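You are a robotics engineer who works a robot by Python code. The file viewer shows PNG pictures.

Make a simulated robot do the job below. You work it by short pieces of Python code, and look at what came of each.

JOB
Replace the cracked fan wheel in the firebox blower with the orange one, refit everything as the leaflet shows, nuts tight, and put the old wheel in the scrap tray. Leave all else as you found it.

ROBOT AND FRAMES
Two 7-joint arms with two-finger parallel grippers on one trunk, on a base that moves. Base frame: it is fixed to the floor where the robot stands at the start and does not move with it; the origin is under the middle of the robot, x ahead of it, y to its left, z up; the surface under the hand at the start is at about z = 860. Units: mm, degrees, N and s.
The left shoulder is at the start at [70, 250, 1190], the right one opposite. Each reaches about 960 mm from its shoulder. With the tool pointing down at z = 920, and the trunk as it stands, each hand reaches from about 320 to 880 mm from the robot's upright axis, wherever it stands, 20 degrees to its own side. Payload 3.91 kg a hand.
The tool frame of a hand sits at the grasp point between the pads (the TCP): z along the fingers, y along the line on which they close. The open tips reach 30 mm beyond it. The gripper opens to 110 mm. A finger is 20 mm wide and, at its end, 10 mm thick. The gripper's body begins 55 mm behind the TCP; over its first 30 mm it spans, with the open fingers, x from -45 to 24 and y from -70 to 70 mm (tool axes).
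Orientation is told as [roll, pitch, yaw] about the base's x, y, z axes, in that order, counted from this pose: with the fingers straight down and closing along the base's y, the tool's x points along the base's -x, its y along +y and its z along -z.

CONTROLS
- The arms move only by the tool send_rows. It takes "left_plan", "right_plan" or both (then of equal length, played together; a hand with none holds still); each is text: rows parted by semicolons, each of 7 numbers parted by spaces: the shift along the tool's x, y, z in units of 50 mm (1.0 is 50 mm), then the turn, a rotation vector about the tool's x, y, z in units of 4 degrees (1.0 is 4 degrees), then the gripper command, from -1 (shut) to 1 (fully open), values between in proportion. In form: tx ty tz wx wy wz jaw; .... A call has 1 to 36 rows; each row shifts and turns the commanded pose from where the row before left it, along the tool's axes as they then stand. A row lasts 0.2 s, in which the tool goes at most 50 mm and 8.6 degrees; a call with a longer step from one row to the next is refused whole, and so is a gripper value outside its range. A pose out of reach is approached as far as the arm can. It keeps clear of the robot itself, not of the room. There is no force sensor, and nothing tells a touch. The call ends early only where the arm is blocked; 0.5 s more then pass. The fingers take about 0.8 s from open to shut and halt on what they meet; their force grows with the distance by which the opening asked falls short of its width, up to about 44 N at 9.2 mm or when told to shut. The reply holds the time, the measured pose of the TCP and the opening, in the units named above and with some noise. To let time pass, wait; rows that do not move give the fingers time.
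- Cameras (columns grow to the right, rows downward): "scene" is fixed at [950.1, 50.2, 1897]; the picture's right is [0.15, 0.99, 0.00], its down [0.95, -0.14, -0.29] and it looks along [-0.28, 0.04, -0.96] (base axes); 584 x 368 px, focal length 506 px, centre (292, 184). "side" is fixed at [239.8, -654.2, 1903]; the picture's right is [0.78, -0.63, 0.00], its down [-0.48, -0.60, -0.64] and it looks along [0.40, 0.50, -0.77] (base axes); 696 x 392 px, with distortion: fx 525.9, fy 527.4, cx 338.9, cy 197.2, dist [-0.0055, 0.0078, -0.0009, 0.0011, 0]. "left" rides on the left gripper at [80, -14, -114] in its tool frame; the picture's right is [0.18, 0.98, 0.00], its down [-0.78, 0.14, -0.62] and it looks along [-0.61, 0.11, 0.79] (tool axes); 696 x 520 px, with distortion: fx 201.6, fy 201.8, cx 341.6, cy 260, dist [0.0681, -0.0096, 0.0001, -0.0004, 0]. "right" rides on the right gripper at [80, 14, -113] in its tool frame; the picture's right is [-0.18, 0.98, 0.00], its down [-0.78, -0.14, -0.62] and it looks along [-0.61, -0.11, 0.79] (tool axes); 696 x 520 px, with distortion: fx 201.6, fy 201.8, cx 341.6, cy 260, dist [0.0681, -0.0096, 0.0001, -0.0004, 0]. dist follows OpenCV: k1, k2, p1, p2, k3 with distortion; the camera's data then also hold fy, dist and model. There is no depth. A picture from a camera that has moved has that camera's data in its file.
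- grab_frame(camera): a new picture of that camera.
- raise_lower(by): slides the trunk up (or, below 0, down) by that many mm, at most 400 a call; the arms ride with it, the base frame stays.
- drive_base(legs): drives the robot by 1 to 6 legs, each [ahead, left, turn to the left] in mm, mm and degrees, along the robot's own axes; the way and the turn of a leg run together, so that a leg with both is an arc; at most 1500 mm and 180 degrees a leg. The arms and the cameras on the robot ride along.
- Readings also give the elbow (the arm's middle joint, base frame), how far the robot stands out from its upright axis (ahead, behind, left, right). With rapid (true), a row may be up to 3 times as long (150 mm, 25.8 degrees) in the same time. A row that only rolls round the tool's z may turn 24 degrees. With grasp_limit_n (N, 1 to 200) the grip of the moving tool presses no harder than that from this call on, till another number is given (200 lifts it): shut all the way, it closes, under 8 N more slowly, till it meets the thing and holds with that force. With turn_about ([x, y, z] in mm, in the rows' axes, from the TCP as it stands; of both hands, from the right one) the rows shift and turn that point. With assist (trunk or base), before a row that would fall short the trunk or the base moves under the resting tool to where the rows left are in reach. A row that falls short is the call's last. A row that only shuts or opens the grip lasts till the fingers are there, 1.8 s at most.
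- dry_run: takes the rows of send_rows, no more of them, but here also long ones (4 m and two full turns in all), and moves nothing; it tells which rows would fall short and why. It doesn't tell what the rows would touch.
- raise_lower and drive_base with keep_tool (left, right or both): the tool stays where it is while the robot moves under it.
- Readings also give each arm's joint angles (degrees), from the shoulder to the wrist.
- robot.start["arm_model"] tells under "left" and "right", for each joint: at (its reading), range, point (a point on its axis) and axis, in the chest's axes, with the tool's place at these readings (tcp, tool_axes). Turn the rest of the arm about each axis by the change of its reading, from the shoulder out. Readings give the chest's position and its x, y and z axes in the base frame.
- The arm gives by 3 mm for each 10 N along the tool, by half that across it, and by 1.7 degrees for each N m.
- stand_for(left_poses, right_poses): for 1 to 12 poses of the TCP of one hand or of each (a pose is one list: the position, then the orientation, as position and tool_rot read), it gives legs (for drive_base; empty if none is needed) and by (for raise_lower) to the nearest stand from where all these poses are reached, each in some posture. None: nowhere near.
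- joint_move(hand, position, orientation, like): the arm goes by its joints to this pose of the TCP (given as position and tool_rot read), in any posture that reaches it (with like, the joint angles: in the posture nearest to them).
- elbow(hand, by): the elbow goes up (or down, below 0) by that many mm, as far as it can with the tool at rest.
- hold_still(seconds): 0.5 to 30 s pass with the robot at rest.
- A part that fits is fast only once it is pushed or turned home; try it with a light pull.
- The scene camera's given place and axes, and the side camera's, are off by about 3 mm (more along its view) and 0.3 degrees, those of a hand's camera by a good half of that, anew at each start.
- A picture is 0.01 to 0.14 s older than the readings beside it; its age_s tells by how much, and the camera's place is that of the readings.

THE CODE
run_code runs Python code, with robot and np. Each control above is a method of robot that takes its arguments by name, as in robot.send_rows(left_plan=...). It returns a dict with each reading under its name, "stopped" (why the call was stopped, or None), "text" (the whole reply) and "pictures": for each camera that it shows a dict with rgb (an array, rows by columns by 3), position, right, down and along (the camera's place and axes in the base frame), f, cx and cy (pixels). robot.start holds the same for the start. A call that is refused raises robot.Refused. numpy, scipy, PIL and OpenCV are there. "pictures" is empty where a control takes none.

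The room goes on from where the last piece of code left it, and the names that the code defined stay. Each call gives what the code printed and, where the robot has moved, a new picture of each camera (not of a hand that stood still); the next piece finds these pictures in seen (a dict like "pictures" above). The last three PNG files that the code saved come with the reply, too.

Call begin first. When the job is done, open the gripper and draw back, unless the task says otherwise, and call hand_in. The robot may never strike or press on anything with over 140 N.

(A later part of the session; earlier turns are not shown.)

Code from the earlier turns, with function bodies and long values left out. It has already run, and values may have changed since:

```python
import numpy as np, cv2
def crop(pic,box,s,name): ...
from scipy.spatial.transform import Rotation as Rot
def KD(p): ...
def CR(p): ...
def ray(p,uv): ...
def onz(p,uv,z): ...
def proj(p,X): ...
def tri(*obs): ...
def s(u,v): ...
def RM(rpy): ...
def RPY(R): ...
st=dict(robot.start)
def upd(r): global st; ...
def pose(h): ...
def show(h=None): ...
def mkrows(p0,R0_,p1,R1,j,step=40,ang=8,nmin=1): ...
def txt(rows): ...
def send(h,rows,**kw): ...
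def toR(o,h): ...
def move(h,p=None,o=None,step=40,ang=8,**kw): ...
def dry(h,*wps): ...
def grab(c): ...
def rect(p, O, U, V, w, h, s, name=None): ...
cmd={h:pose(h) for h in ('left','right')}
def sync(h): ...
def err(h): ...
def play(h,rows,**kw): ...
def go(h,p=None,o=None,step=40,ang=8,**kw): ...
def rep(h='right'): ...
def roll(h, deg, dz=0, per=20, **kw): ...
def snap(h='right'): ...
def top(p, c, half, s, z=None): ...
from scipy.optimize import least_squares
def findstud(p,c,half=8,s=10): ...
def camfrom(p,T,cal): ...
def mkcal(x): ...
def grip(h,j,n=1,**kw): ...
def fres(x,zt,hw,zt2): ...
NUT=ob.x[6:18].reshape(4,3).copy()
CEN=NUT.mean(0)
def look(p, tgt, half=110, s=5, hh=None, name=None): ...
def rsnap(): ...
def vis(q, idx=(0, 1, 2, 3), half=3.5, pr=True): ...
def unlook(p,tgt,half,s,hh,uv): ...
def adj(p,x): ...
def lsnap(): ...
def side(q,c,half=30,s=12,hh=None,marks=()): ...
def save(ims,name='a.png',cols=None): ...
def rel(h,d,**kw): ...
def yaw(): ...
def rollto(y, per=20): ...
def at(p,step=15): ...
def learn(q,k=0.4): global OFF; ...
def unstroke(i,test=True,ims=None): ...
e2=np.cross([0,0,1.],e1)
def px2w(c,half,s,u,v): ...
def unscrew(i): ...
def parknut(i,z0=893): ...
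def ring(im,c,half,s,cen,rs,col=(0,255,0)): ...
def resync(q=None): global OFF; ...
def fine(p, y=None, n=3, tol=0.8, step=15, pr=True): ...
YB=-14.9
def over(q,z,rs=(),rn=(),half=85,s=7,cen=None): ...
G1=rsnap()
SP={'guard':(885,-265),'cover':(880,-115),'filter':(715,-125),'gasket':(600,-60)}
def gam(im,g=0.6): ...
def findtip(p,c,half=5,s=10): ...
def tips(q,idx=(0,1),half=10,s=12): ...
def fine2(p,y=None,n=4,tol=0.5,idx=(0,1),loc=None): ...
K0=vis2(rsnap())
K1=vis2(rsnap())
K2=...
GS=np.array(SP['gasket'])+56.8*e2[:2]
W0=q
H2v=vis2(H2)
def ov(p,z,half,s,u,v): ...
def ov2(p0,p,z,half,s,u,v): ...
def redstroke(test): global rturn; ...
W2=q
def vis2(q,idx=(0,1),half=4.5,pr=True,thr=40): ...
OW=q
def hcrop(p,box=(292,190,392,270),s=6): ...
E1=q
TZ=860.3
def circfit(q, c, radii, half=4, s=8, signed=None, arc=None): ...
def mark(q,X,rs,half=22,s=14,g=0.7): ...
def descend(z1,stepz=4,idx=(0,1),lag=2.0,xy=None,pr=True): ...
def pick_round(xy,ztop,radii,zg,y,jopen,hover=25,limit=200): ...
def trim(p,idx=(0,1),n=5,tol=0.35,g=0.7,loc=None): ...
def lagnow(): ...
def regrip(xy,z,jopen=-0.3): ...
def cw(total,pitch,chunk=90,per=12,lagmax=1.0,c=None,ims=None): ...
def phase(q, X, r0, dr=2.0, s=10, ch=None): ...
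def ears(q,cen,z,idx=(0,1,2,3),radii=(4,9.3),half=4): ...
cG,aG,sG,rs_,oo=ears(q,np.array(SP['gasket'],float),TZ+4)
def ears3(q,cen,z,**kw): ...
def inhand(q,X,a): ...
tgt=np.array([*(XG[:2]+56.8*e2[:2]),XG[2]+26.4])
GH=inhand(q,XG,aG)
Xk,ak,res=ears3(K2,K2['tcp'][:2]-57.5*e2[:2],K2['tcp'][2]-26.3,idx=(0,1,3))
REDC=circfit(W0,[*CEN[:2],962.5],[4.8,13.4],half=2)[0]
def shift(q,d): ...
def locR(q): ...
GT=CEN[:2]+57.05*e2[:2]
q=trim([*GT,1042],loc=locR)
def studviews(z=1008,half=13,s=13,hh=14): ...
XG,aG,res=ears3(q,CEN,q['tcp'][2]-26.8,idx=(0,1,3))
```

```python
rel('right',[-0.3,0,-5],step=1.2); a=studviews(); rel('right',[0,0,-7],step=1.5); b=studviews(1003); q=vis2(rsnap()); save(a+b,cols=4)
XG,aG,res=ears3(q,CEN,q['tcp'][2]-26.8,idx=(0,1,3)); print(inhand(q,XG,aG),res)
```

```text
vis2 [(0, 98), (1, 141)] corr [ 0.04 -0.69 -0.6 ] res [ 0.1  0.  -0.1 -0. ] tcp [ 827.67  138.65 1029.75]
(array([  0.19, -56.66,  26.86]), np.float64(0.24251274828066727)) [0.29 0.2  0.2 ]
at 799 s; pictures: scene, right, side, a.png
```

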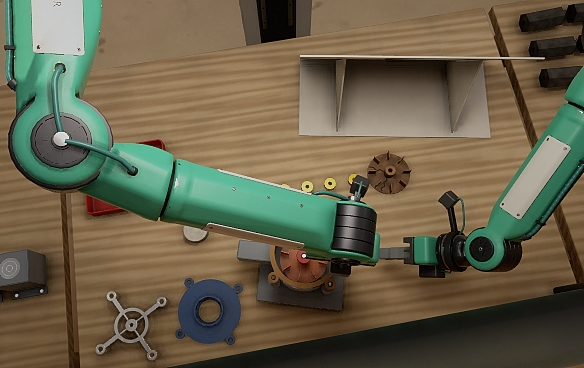

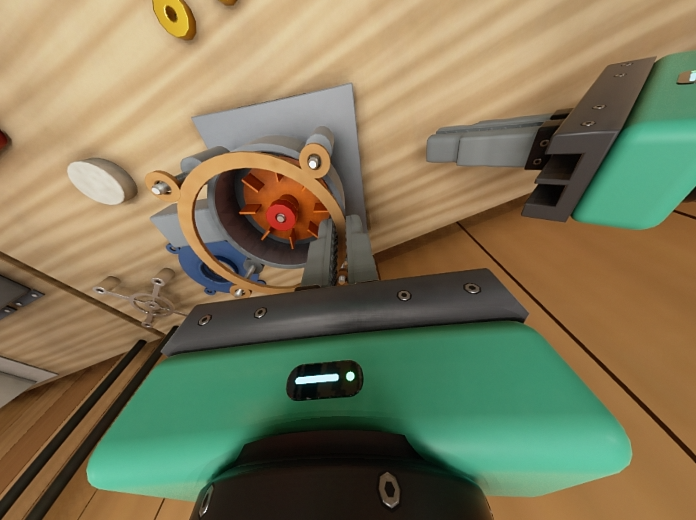

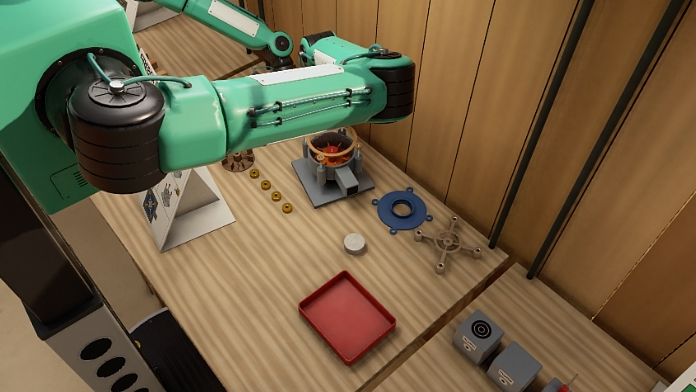

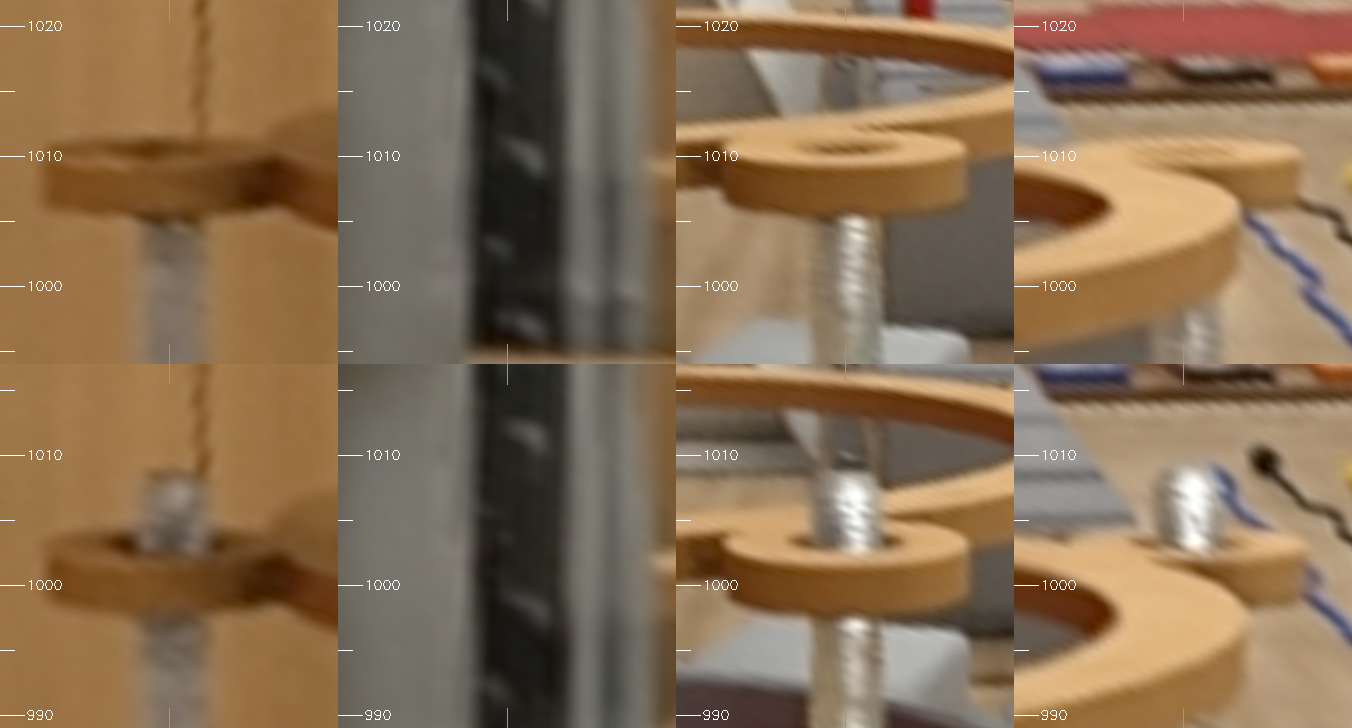

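```python
q,ok=descend(995.2,stepz=6,xy=GT)
if ok:
    grip('right',-0.55); rel('right',[0,0,30],step=6); at([*GT,1060]); q=vis2(rsnap())
save([side(lsnap(),[*CEN[:2],975],100,7,40)]); save([over(q,968.4,[52.3,61.3],[9.5],s=6,half=85)],'b.png')
```

```text
aim 1023.8 [ 827.68  137.79 1024.64] [  0.3   0.1 -14.8] 8.2
aim 1017.8 [ 827.48  137.7  1018.62] [  0.3   0.1 -14.8] 8.2
aim 1011.8 [ 827.79  137.55 1012.6 ] [  0.3   0.1 -14.8] 8.2
aim 1005.8 [ 827.57  138.61 1006.93] [  0.3   0.1 -14.8] 8.2
aim 999.8 [ 827.3   137.   1000.71] [  0.3   0.1 -14.8] 8.2
aim 995.2 [827.87 138.52 996.67] [  0.3   0.1 -14.9] 8.2
 vis2 [(0, 82), (1, 142)] corr [-0.08 -0.43 -0.44] res [ 0.1  0.1 -0.1 -0.1] tcp [ 829.6   136.35 1057.97]
at 809 s; pictures: scene, right, side, a.png, b.png
```

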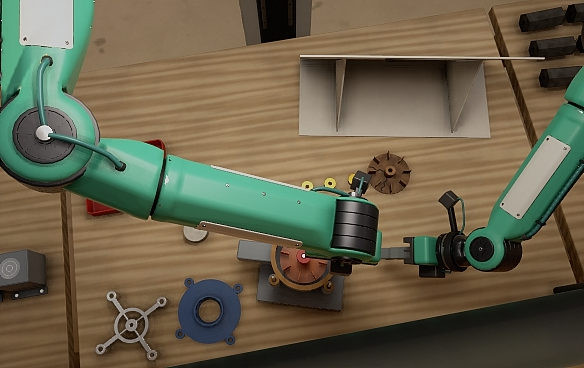

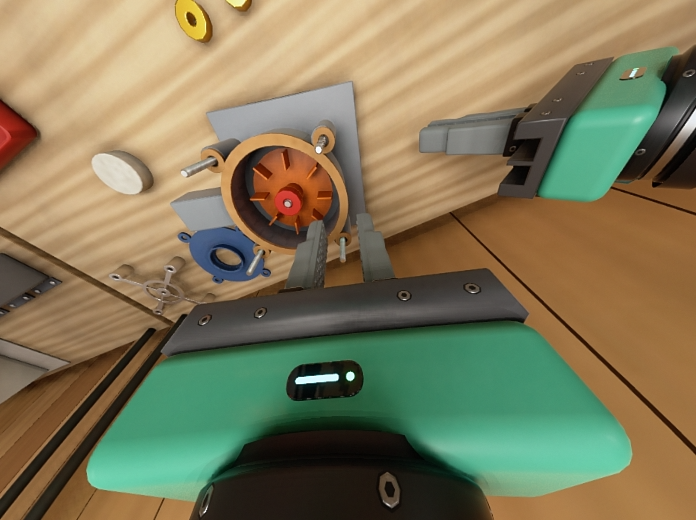

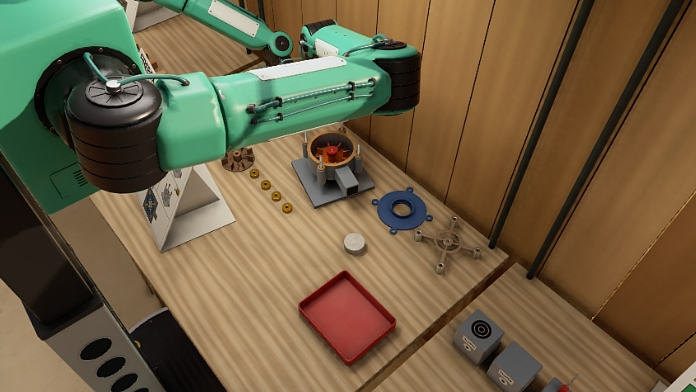

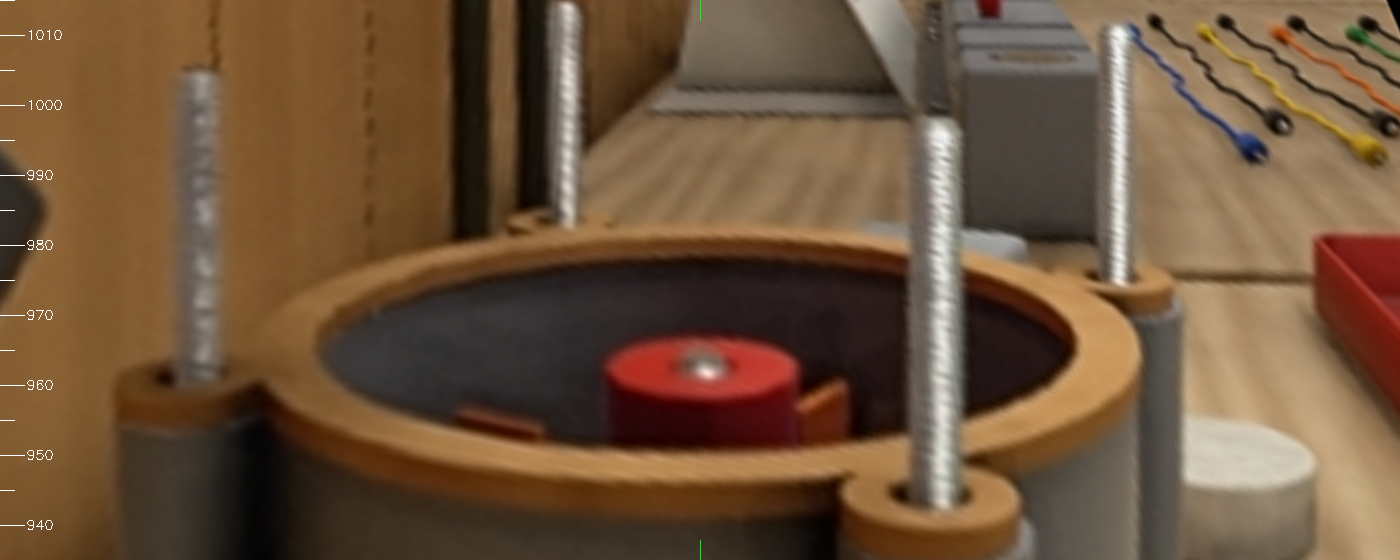

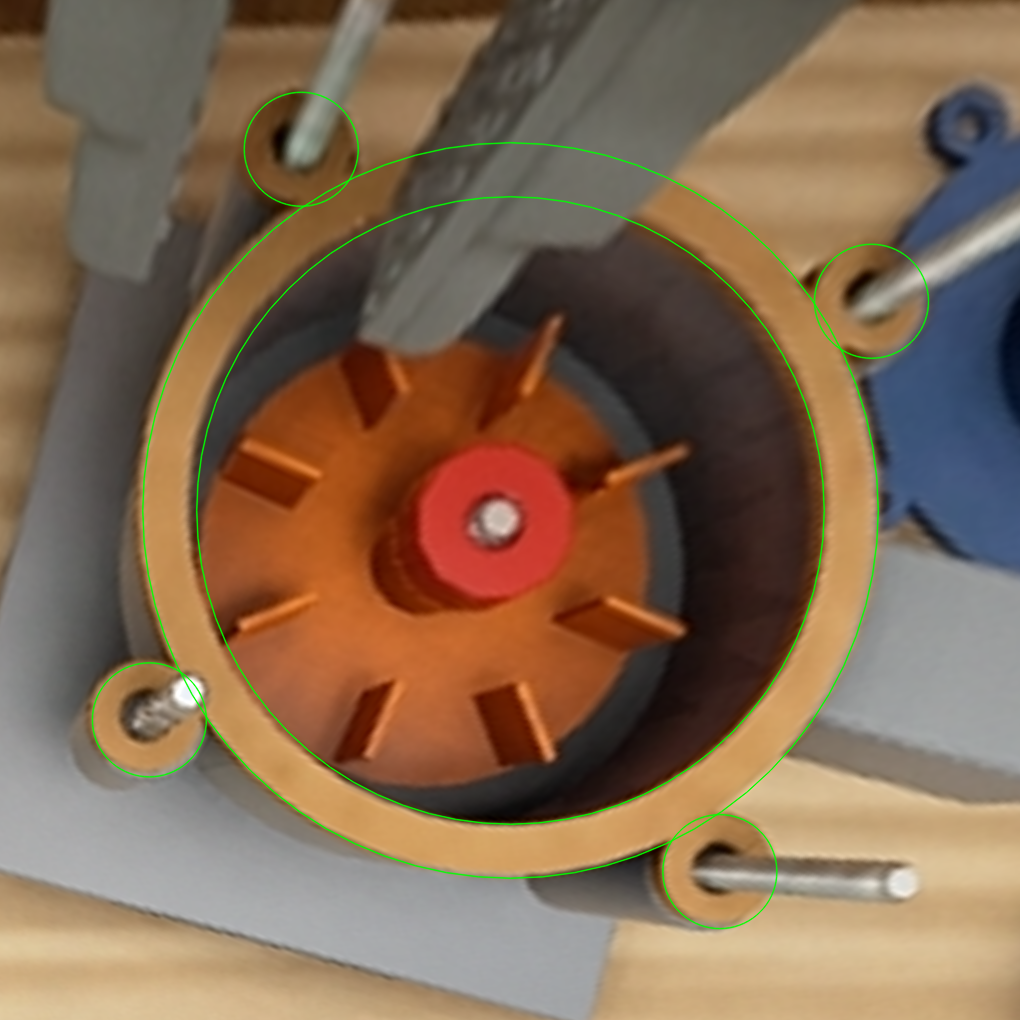

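```python
PC=[np.array([753.2,183.8,872.]),np.array([711.,21.7,872.])]
def patch(q,c,half,s=5):
    im=top(q,c,half,s).astype('f4'); return cv2.GaussianBlur(im[...,2]/(im.sum(2)+1)*600,(0,0),2)+0.3*cv2.GaussianBlur(im.mean(2),(0,0),2)
TPL=[patch(E1,c,11) for c in PC]
def locP(q,pr=False,pre=True):
    if pre: q=shift(q,np.array([0,0,1.4]))
    obs=[]
    for c,t in zip(PC,TPL):
        m=cv2.matchTemplate(patch(q,c,16),t,cv2.TM_CCOEFF_NORMED); i,j=np.unravel_index(m.argmax(),m.shape)
        if m.max()<0.85 or not(0<i<m.shape[0]-1 and 0<j<m.shape[1]-1): continue
        di=(m[i-1,j]-m[i+1,j])/2/(m[i-1,j]-2*m[i,j]+m[i+1,j]); dj=(m[i,j-1]-m[i,j+1])/2/(m[i,j-1]-2*m[i,j]+m[i,j+1])
        obs.append((c,proj(q,c+[5-(i+di)/5,5-(j+dj)/5,0]),m.max()))
    if not obs: print('locP none'); return q
    o=least_squares(lambda d:np.r_[np.concatenate([(proj(shift(q,d),c)-uv)/0.25 for c,uv,_ in obs]),d/0.8],np.zeros(3))
    if pr: print(' locP',[round(float(x[2]),2) for x in obs],o.x,o.fun[:-3]*.25)
    return shift(q,o.x)
for p in (W0,W2,H2v,OW,K1,q): print(locP(shift(p,np.array([.7,-.7,0])),True,False)['tcp']-p['tcp'])
at([*GT,1075]); at([*SP['cover'],1075],step=40); grip('right',0.35); at([*SP['cover'],950],step=35); q=fine([878.5,-115.5,930],YB)
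XC,aC,res=ears3(q,(878.5,-115.5),TZ+4,idx=(0,1,3)); print(XC,aC,res)
rel('right',np.array([XC[0],XC[1],897.3])-q['tcp'],step=10); q=rsnap(); XC,aC,res=ears3(q,XC,TZ+4,idx=(0,1)); print(inhand(q,XC,aC),q['tcp'])
save([over(q,XC[2],[61],[9.5],s=6,half=85,cen=XC)])
```

```text
locP [1.0, 1.0] [-0.3   0.58  0.13] [-0.01 -0.19  0.04  0.18]
[ 0.4  -0.12  0.13]
 locP [1.0, 1.0] [-0.24  0.8   0.03] [ 0.   -0.12  0.05  0.09]
[0.46 0.1  0.03]
 locP [1.0, 1.0] [-0.27  0.8   0.44] [ 0.02 -0.29  0.02  0.31]
[0.43 0.1  0.44]
 locP [1.0, 1.0] [-0.54  0.33  0.08] [-0.01 -0.11  0.02  0.09]
[ 0.16 -0.37  0.08]
 locP [0.99, 0.99] [-0.22  1.49  0.01] [ 0.13  0.1  -0.02 -0.16]
[0.48 0.79 0.01]
 locP [0.99, 1.0] [-0.31  1.52  0.53] [ 0.24  0.03 -0.11 -0.07]
[0.39 0.82 0.53]
fine [ 878.5 -115.5  930. ] e [-1.58 -0.56  0.54] er [-0.31  0.39 -0.2 ] k 2
[ 877.98 -116.1   864.29] -0.37804814709166484 [0.25 0.18 0.18]
(array([ 0.  ,  0.25, 33.36]), np.float64(-0.1097103800813688)) [ 878.35 -116.95  897.94]
at 818 s; pictures: scene, right, side, a.png
```

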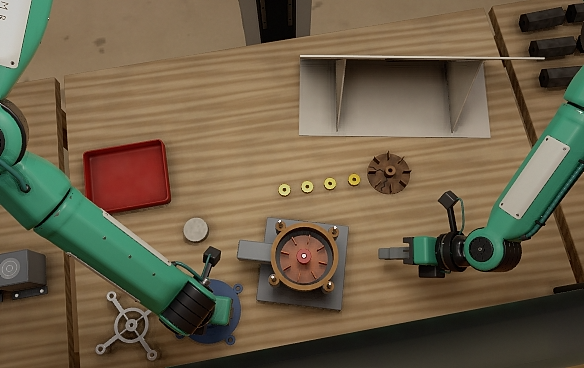

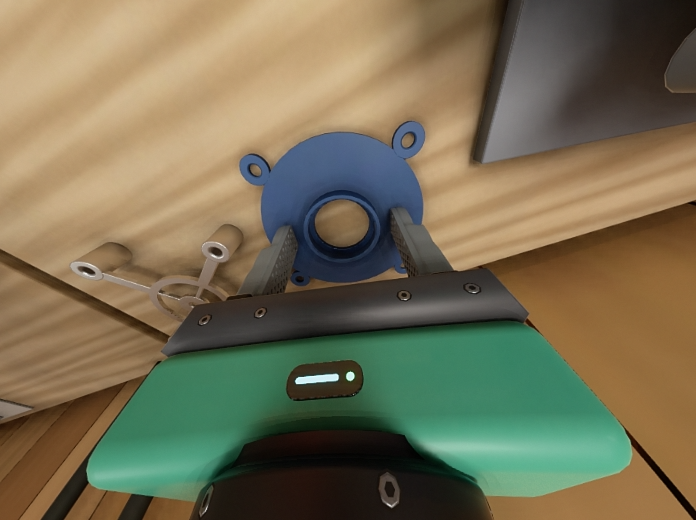

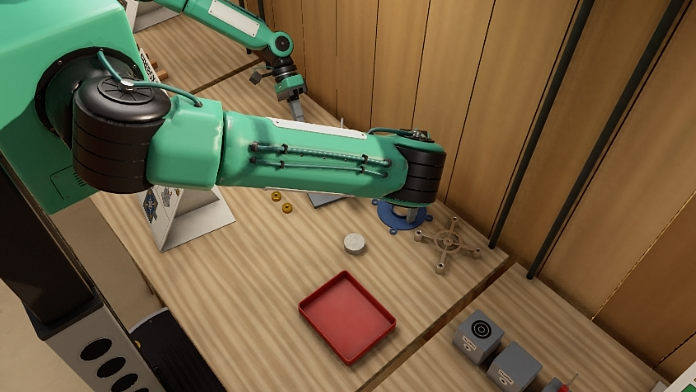

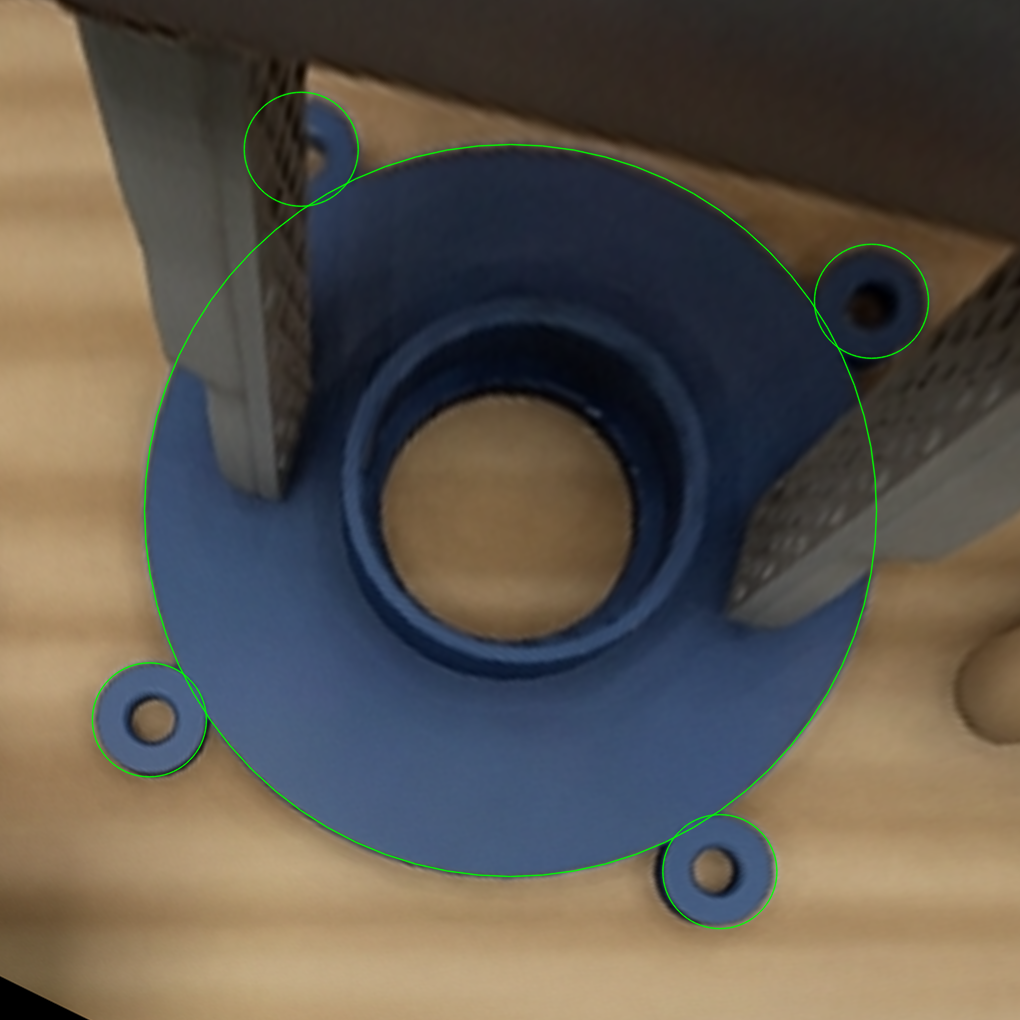

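```python
rel('right',[0,0,-0.8]); grip('right',-1,grasp_limit_n=200); print(st['right_gripper_width']); rel('right',[0,0,15],step=5)
q=rsnap(); XC,aC,res=ears3(q,q['tcp'],q['tcp'][2]-32.6,idx=(0,1)); print('in hand',inhand(q,XC,aC))
at([878.5,-115.5,1078],step=35); at([*CEN[:2],1078],step=30); fine([*CEN[:2],1058],YB)
def align4(dz,zb,radii=(4,9.3),n=5,idx=(0,1),bias=(0,0)):
    # dz: top of the ears under the TCP; zb: wanted height of the TCP
    for k in range(n):
        q=locP(rsnap()); X,a,res=ears3(q,q['tcp'],q['tcp'][2]-dz,idx=idx,radii=radii); e=X[:2]-CEN[:2]-bias; ez=q['tcp'][2]-zb
        tilt=Rot.from_matrix(q['R']@RM([0,0,RPY(q['R'])[2]]).T).as_rotvec(degrees=True)
        print(' part off',e,'angle %.2f'%a,'z %.1f'%q['tcp'][2],'in hand',inhand(q,X,a),'tilt',tilt[:2])
        if (np.abs(e).max()<0.4 and abs(a)<0.3 and abs(ez)<1) or k==n-1: break
        rv=-0.7*np.array([tilt[0] if abs(tilt[0])>.25 else 0,tilt[1] if abs(tilt[1])>.25 else 0,a if abs(a)>0.2 else 0])
        go('right',cmd['right'][0]-[0.7*e[0],0.7*e[1],ez if abs(ez)>2 else .7*ez],Rot.from_rotvec(rv,degrees=True).as_matrix()@cmd['right'][1],step=5)
    return q
q=align4(32.6,1048.5); save(studviews())
```

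```text
57.3
in hand (array([ 0.19, -0.03, 33.4 ]), np.float64(-0.046978117854038715))
fine [ 812.78   82.95 1058.  ] e [ 0.22 -0.19 -0.56] er [ 0.1  -0.03  0.  ] k 1
 part off [ 0.79 -0.04] angle -0.06 z 1059.0 in hand (array([-0.14, -0.12, 35.41]), np.float64(-0.06067468897045103)) tilt [ 0.1  -0.03]
 part off [ 0.11 -0.24] angle -0.22 z 1049.3 in hand (array([-0.04,  0.32, 34.09]), np.float64(-0.2233980825513413)) tilt [ 0.1  -0.03]
at 826 s; pictures: scene, right, side, a.png
```

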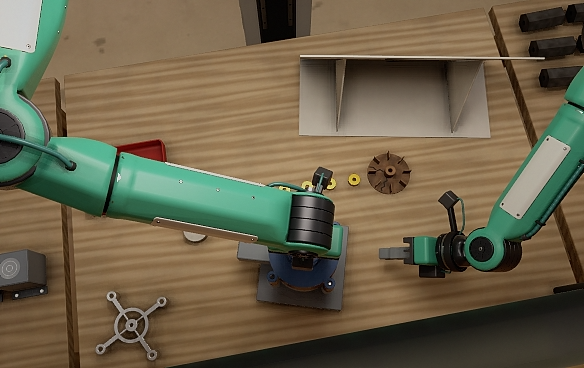

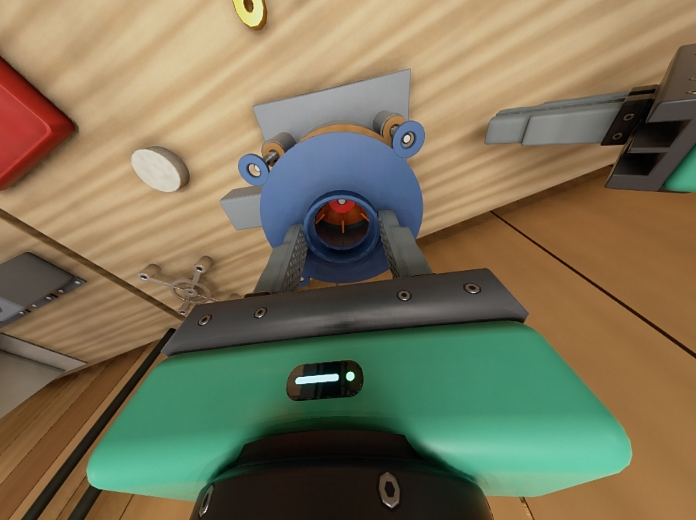

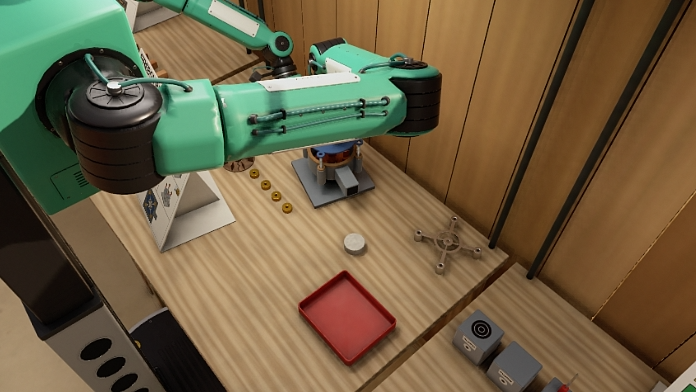

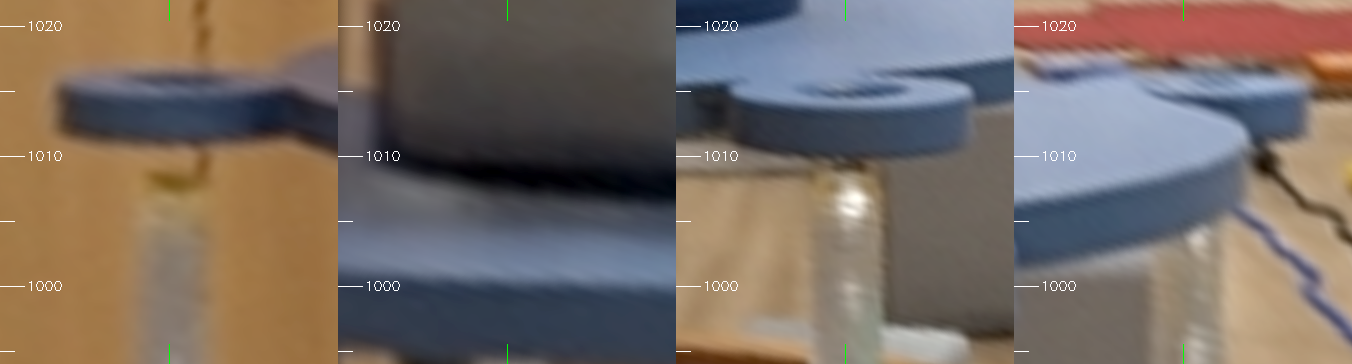

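```python
def descend2(z1,stepz=4,lag=2.2,xy=None,loc=locP):
    q=loc(rsnap()); z=q['tcp'][2]
    while z>z1+0.01:
        dz=min(stepz,z-z1); d=np.zeros(2)
        if xy is not None: d=np.clip(0.4*(np.array(xy)-q['tcp'][:2]),-0.35,0.35)
        rel('right',[d[0],d[1],-dz],step=1.5); z-=dz
        q=loc(rsnap()); print('aim %.1f'%z,q['tcp'],RPY(q['R']),st['right_gripper_width'])
        if q['tcp'][2]-z>lag: print('LAG'); return q,False
    return q,True
CT=q['tcp'][:2]-[0.11,-0.24]
q,ok=descend2(1037,xy=CT); a=studviews(1003)
if ok: q,ok=descend2(1005.0,stepz=6,xy=CT)
save(a+studviews(970),cols=4)
```

```text
aim 1045.2 [ 812.42   82.34 1045.51] [  0.1   0.  -14.9] 57.3
aim 1041.2 [ 812.54   81.97 1040.69] [  0.1   0.  -14.9] 57.3
aim 1037.2 [ 812.9    82.68 1036.21] [  0.1   0.  -14.9] 57.3
aim 1037.0 [ 812.93   82.74 1036.09] [  0.1   0.  -14.9] 57.3
aim 1030.1 [ 812.37   82.71 1031.76] [  0.1   0.  -14.9] 57.3
aim 1024.1 [ 812.59   82.06 1025.77] [  0.1   0.  -14.9] 57.3
aim 1018.1 [ 812.35   81.98 1018.88] [  0.1   0.  -14.9] 57.3
aim 1012.1 [ 812.77   82.3  1013.12] [  0.1   0.  -14.9] 57.3
aim 1006.1 [ 812.93   82.53 1007.24] [  0.1   0.  -14.9] 57.3
aim 1005.0 [ 813.13   82.24 1006.73] [  0.1   0.  -14.9] 57.3
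at 835 s; pictures: scene, right, side, a.png
```

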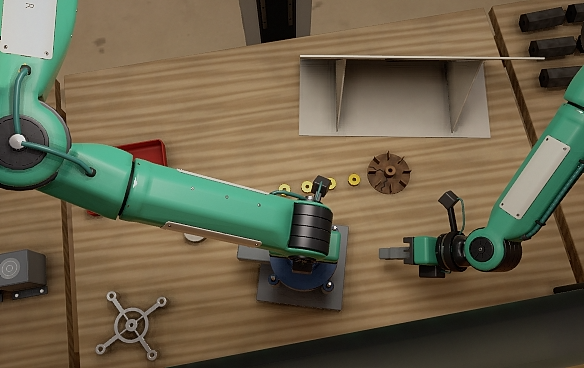

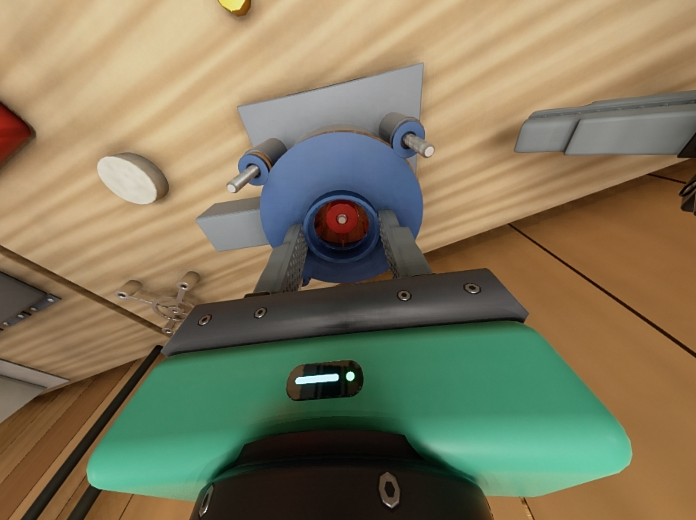

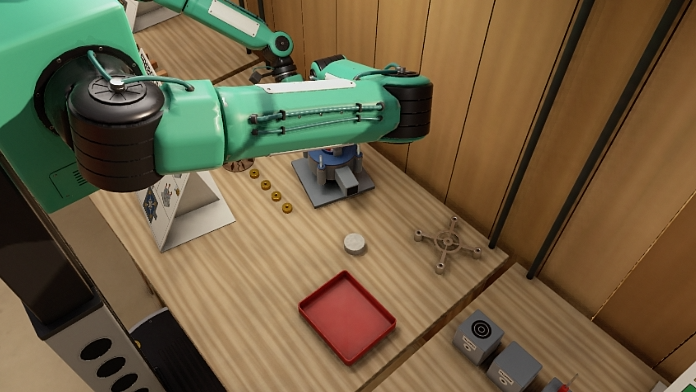

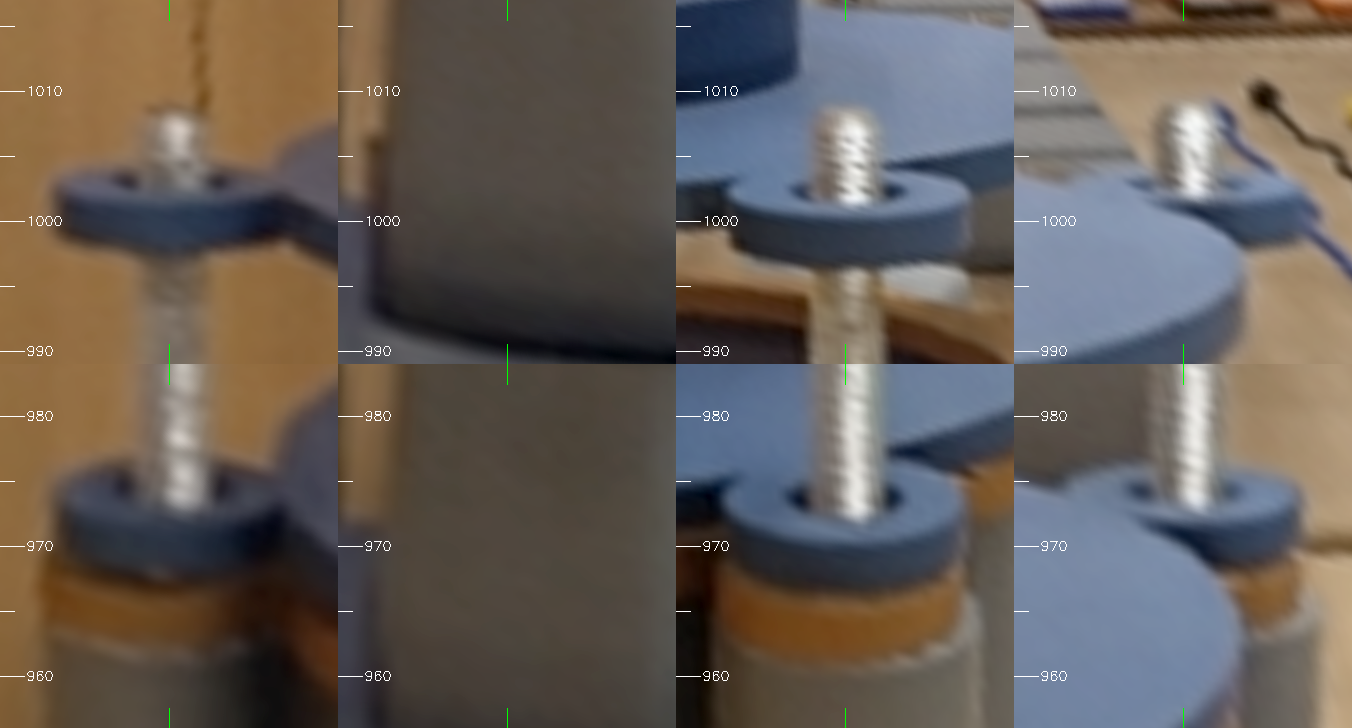

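```python
rel('right',[0,0,-0.6]); grip('right',0.35); rel('right',[0,0,25],step=8); q=vis2(rsnap()); COL,r,_=circfit(q,[*CEN[:2],983],[25.3,28.8],half=2); print('collar',COL,r); a=mark(q,COL,r,half=35,s=600/70)
at([*CEN[:2],1065],step=30); at([*SP['filter'],1065],step=40)
q,ims=pick_round(SP['filter'],TZ+20,[24],903,YB,0.3,limit=12); FH=q
rel('right',[0,0,20],step=8); at([*SP['filter'],1070],step=35); at([*CEN[:2],1070],step=30); fine([*CEN[:2],1045],YB); q=trim([*COL[:2],1030])
X,r,_=circfit(q,[*CEN[:2],q['tcp'][2]-22.5],[24]); print('filter-COL',X-COL,r)
save([a]+ims,'b.png'); save([side(lsnap(),[*CEN[:2],990],40,14,25)])
```

```text
vis2 [(0, 91), (1, 104)] corr [ 0.66 -0.04  0.16] res [ 0.   0.3 -0.  -0.2] tcp [ 812.84   83.58 1029.74]
collar [811.58  83.35 983.  ] [25.3, 28.2]
fine [ 715. -125.  928.] e [ 0.48 -0.43  0.66] er [ 0.05  0.19 -0.  ] k 1
 seen [ 714.7 -126.   880.3] [24.3]
 offset [ -0.63   0.05 -23.84] [ 715.83 -124.85  904.14]
 in hand [ 0.36  0.31 22.22] [24.3] w 47.9 [ 714.33 -126.38  902.52]
fine [ 812.78   82.95 1045.  ] e [-0.69  0.3  -0.21] er [-0.05 -0.19 -0.1 ] k 2
trim e [ 0.15  0.05 -0.19] k 4 [  0.   -0.2 -14.9]
filter-COL [ 0.    0.   24.31] [24.3]
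at 857 s; pictures: scene, right, side, b.png, a.png
```

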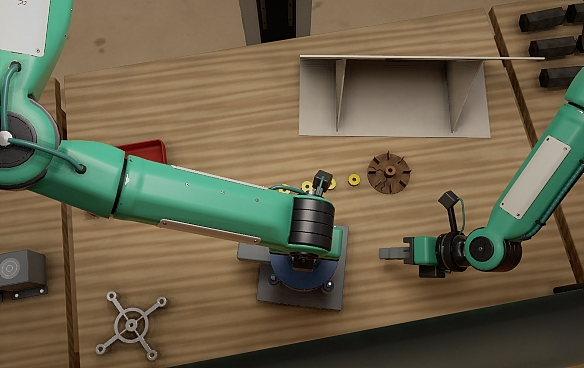

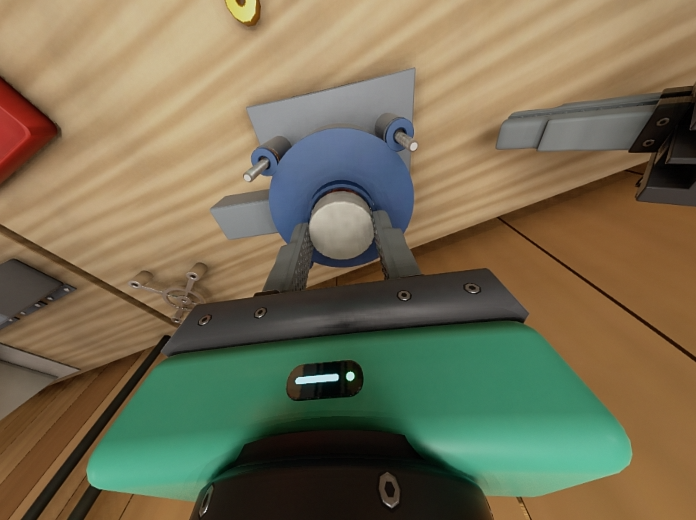

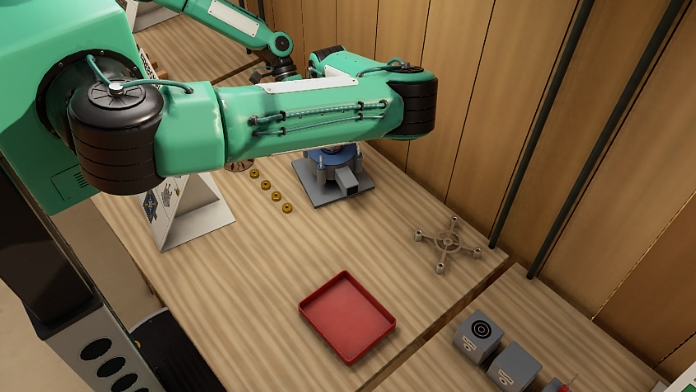

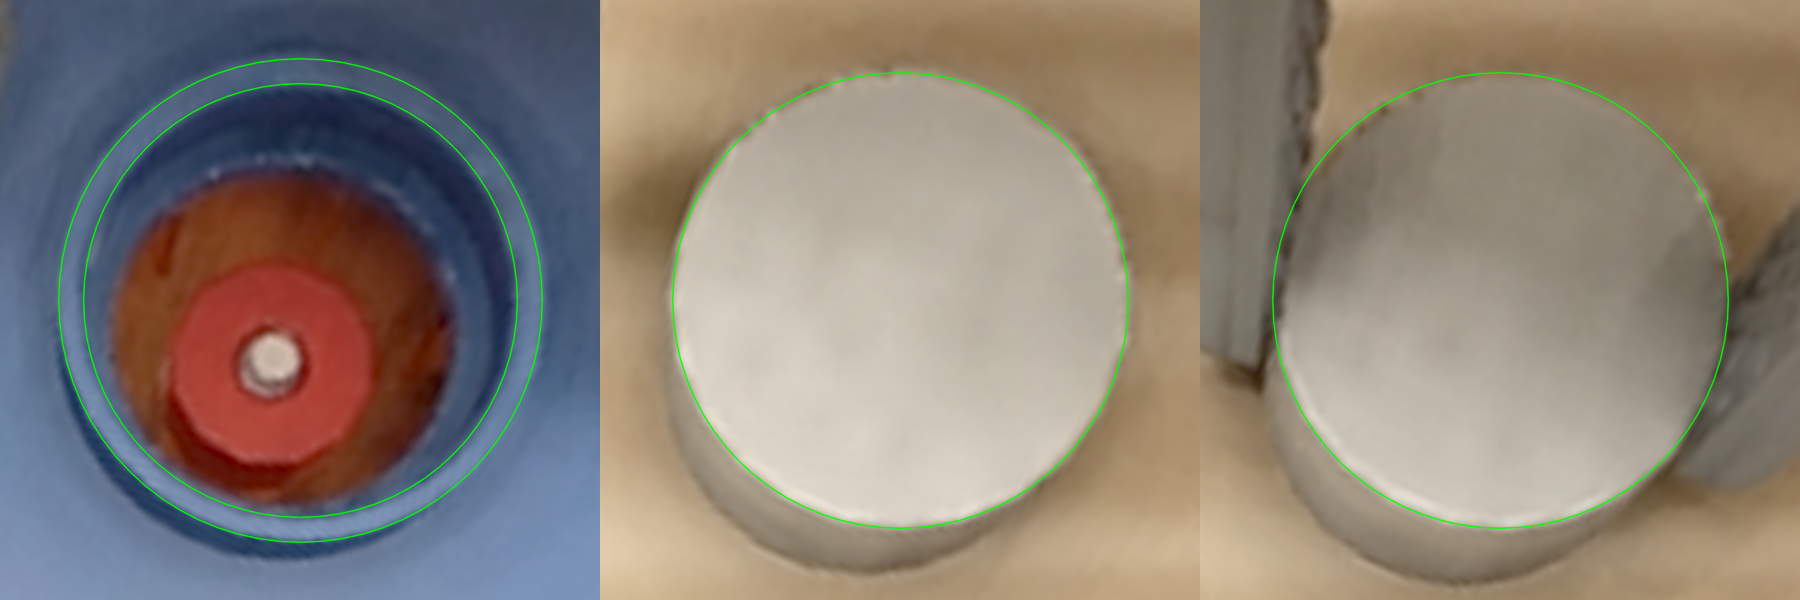

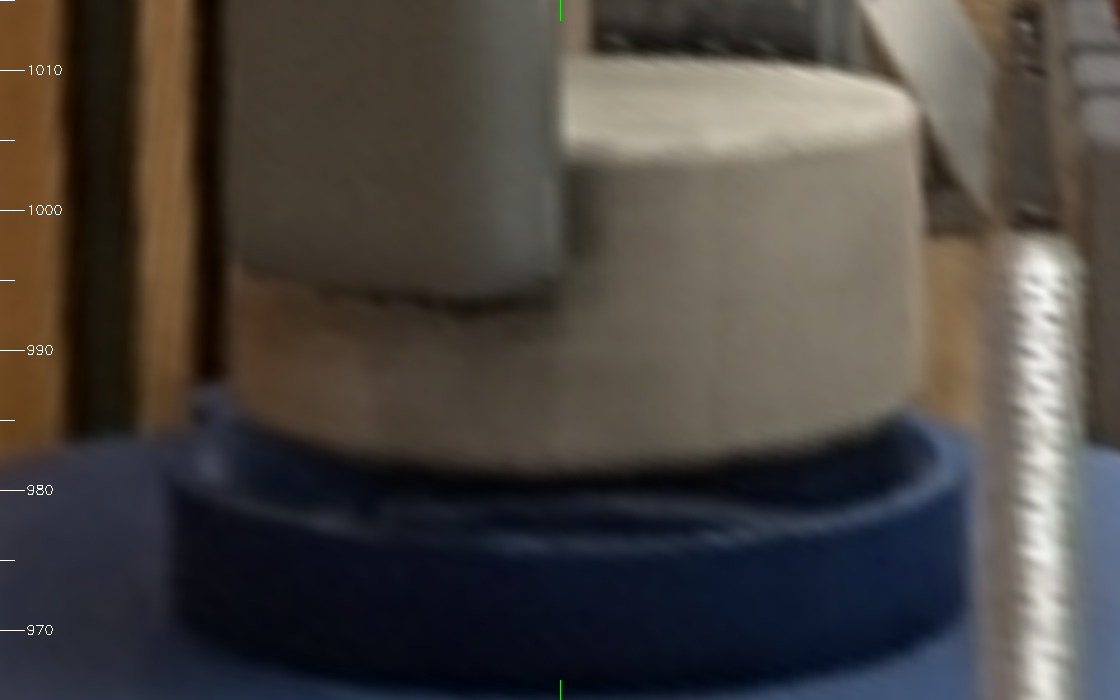

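```python
q,ok=descend2(1014.5,xy=COL[:2]+[0.35,0],loc=lambda q:vis2(q,pr=False))
grip('right',0.3,grasp_limit_n=200); rel('right',[0,0,30],step=8); save([side(lsnap(),[*CEN[:2],985],100,7,35)])
at([*CEN[:2],1075],step=30); at([860,-230,1075],step=40); grip('right',0.5); at([883.5,-265.3,1000],step=35); at([883.5,-265.3,955],step=30); q=fine([883.5,-265.3,940],YB)
XS,aS,res=ears3(q,(883.5,-265.3),TZ+25.5,idx=(0,1),radii=(4.5,9.3)); print(XS,aS)
rel('right',np.array([XS[0],XS[1],906])-q['tcp'],step=10); q=rsnap(); XS,aS,res=ears3(q,XS,TZ+25.5,idx=(0,1),radii=(4.5,9.3)); print(inhand(q,XS,aS),q['tcp'])
Xk,ak,res=ears3(G1,G1['tcp'],G1['tcp'][2]-21,idx=(0,1),radii=(4.5,9.3)); print('at removal',inhand(G1,Xk,ak))
save([over(q,XS[2],[32.3],[9.5],s=6,half=85,cen=XS)],'b.png')
```

```text
aim 1025.8 [ 811.31   83.84 1026.13] [  0.   -0.2 -14.9] 47.9
aim 1021.8 [ 811.54   83.25 1023.32] [  0.   -0.2 -14.9] 47.9
aim 1017.8 [ 811.17   83.67 1018.59] [ -0.1  -0.2 -14.9] 47.9
aim 1014.5 [ 811.7    84.47 1016.38] [  0.   -0.2 -14.9] 47.9
fine [ 883.5 -265.3  940. ] e [-0.23  0.01  0.69] er [0.08 0.29 0.1 ] k 0
[ 885.08 -264.91  885.51] 0.39466767801748315
(array([-0.16,  0.45, 21.55]), np.float64(0.44976990825424146)) [ 885.62 -264.99  906.89]
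at removal (array([ 0.15, -0.02, 21.51]), np.float64(0.039849131747139666))
at 870 s; pictures: scene, right, side, a.png, b.png
```

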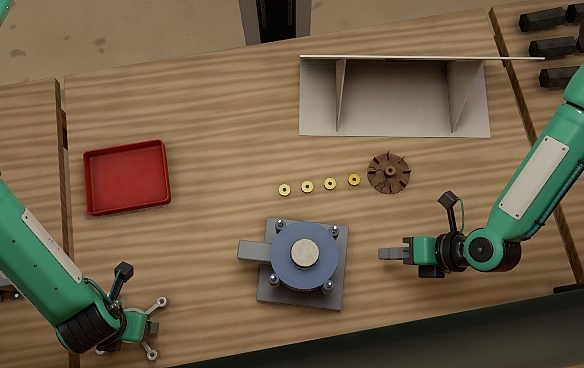

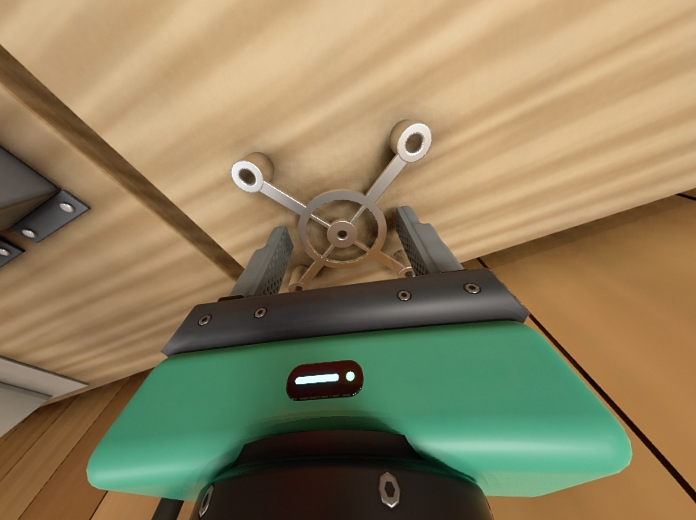

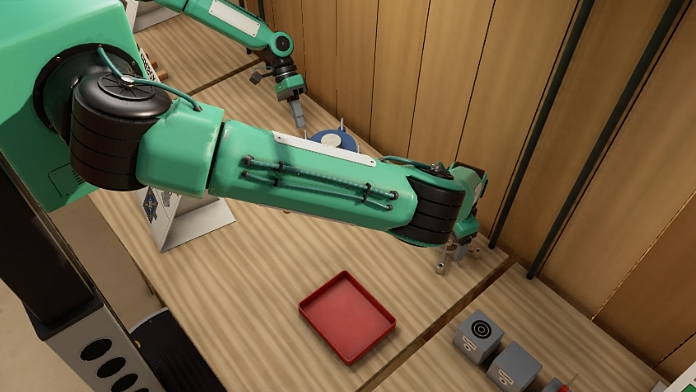

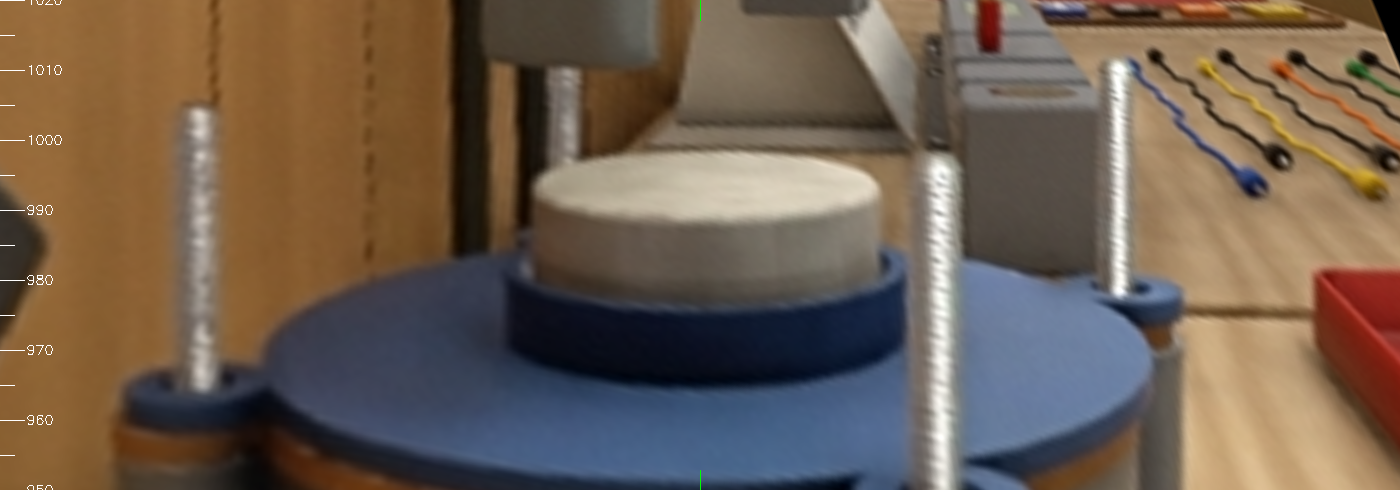

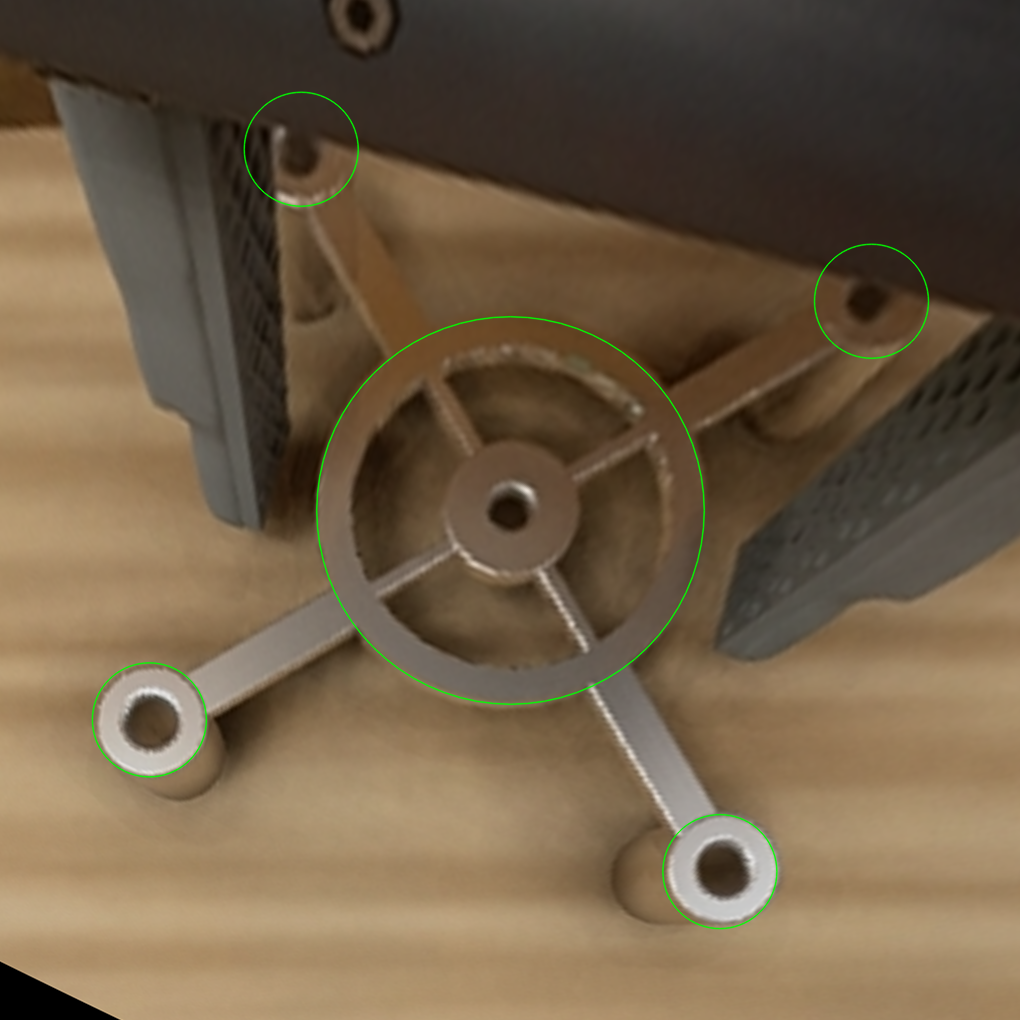

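```python
grip('right',-1); print(st['right_gripper_width']); rel('right',[0,0,20],step=6); at([870,-245,1000],step=30); at([860,-230,1092],step=35); at([*CEN[:2],1092],step=30); fine([*CEN[:2],1070],YB)
q=align4(21.5,1059,radii=(4.5,9.3)); save(studviews(1012)); 
X,a,res=ears3(q,q['tcp'],q['tcp'][2]-21.5,idx=(0,1),radii=(4.5,9.3)); GTT=q['tcp'][:2]-(X[:2]-CEN[:2]); print(GTT)
```

```text
64.9
fine [ 812.78   82.95 1070.  ] e [-0.17 -0.1  -0.47] er [0.03 0.1  0.1 ] k 2
 part off [ 0.66 -2.51] angle -0.91 z 1071.2 in hand (array([ 0.12, -2.37, 23.  ]), np.float64(-1.01050838751215)) tilt [0.03 0.1 ]
 part off [0.73 1.45] angle 1.76 z 1060.6 in hand (array([ 1.35,  0.63, 26.71]), np.float64(1.1579726483503823)) tilt [-0.12 -0.07]
 part off [0.58 1.88] angle 1.76 z 1058.7 in hand (array([ 0.86,  1.46, 24.85]), np.float64(2.2600767563895108)) tilt [-0.1   0.03]
 part off [ 1.94 -2.62] angle 1.62 z 1058.3 in hand (array([-1.21, -1.06, 34.03]), np.float64(3.120437552384603)) tilt [-0.16  0.15]
 part off [ 1.16 -0.69] angle 2.05 z 1059.4 in hand (array([-2.18,  0.04, 32.98]), np.float64(4.645658857386957)) tilt [-0.16  0.16]
[810.78  83.66]
at 882 s; pictures: scene, right, side, a.png
```

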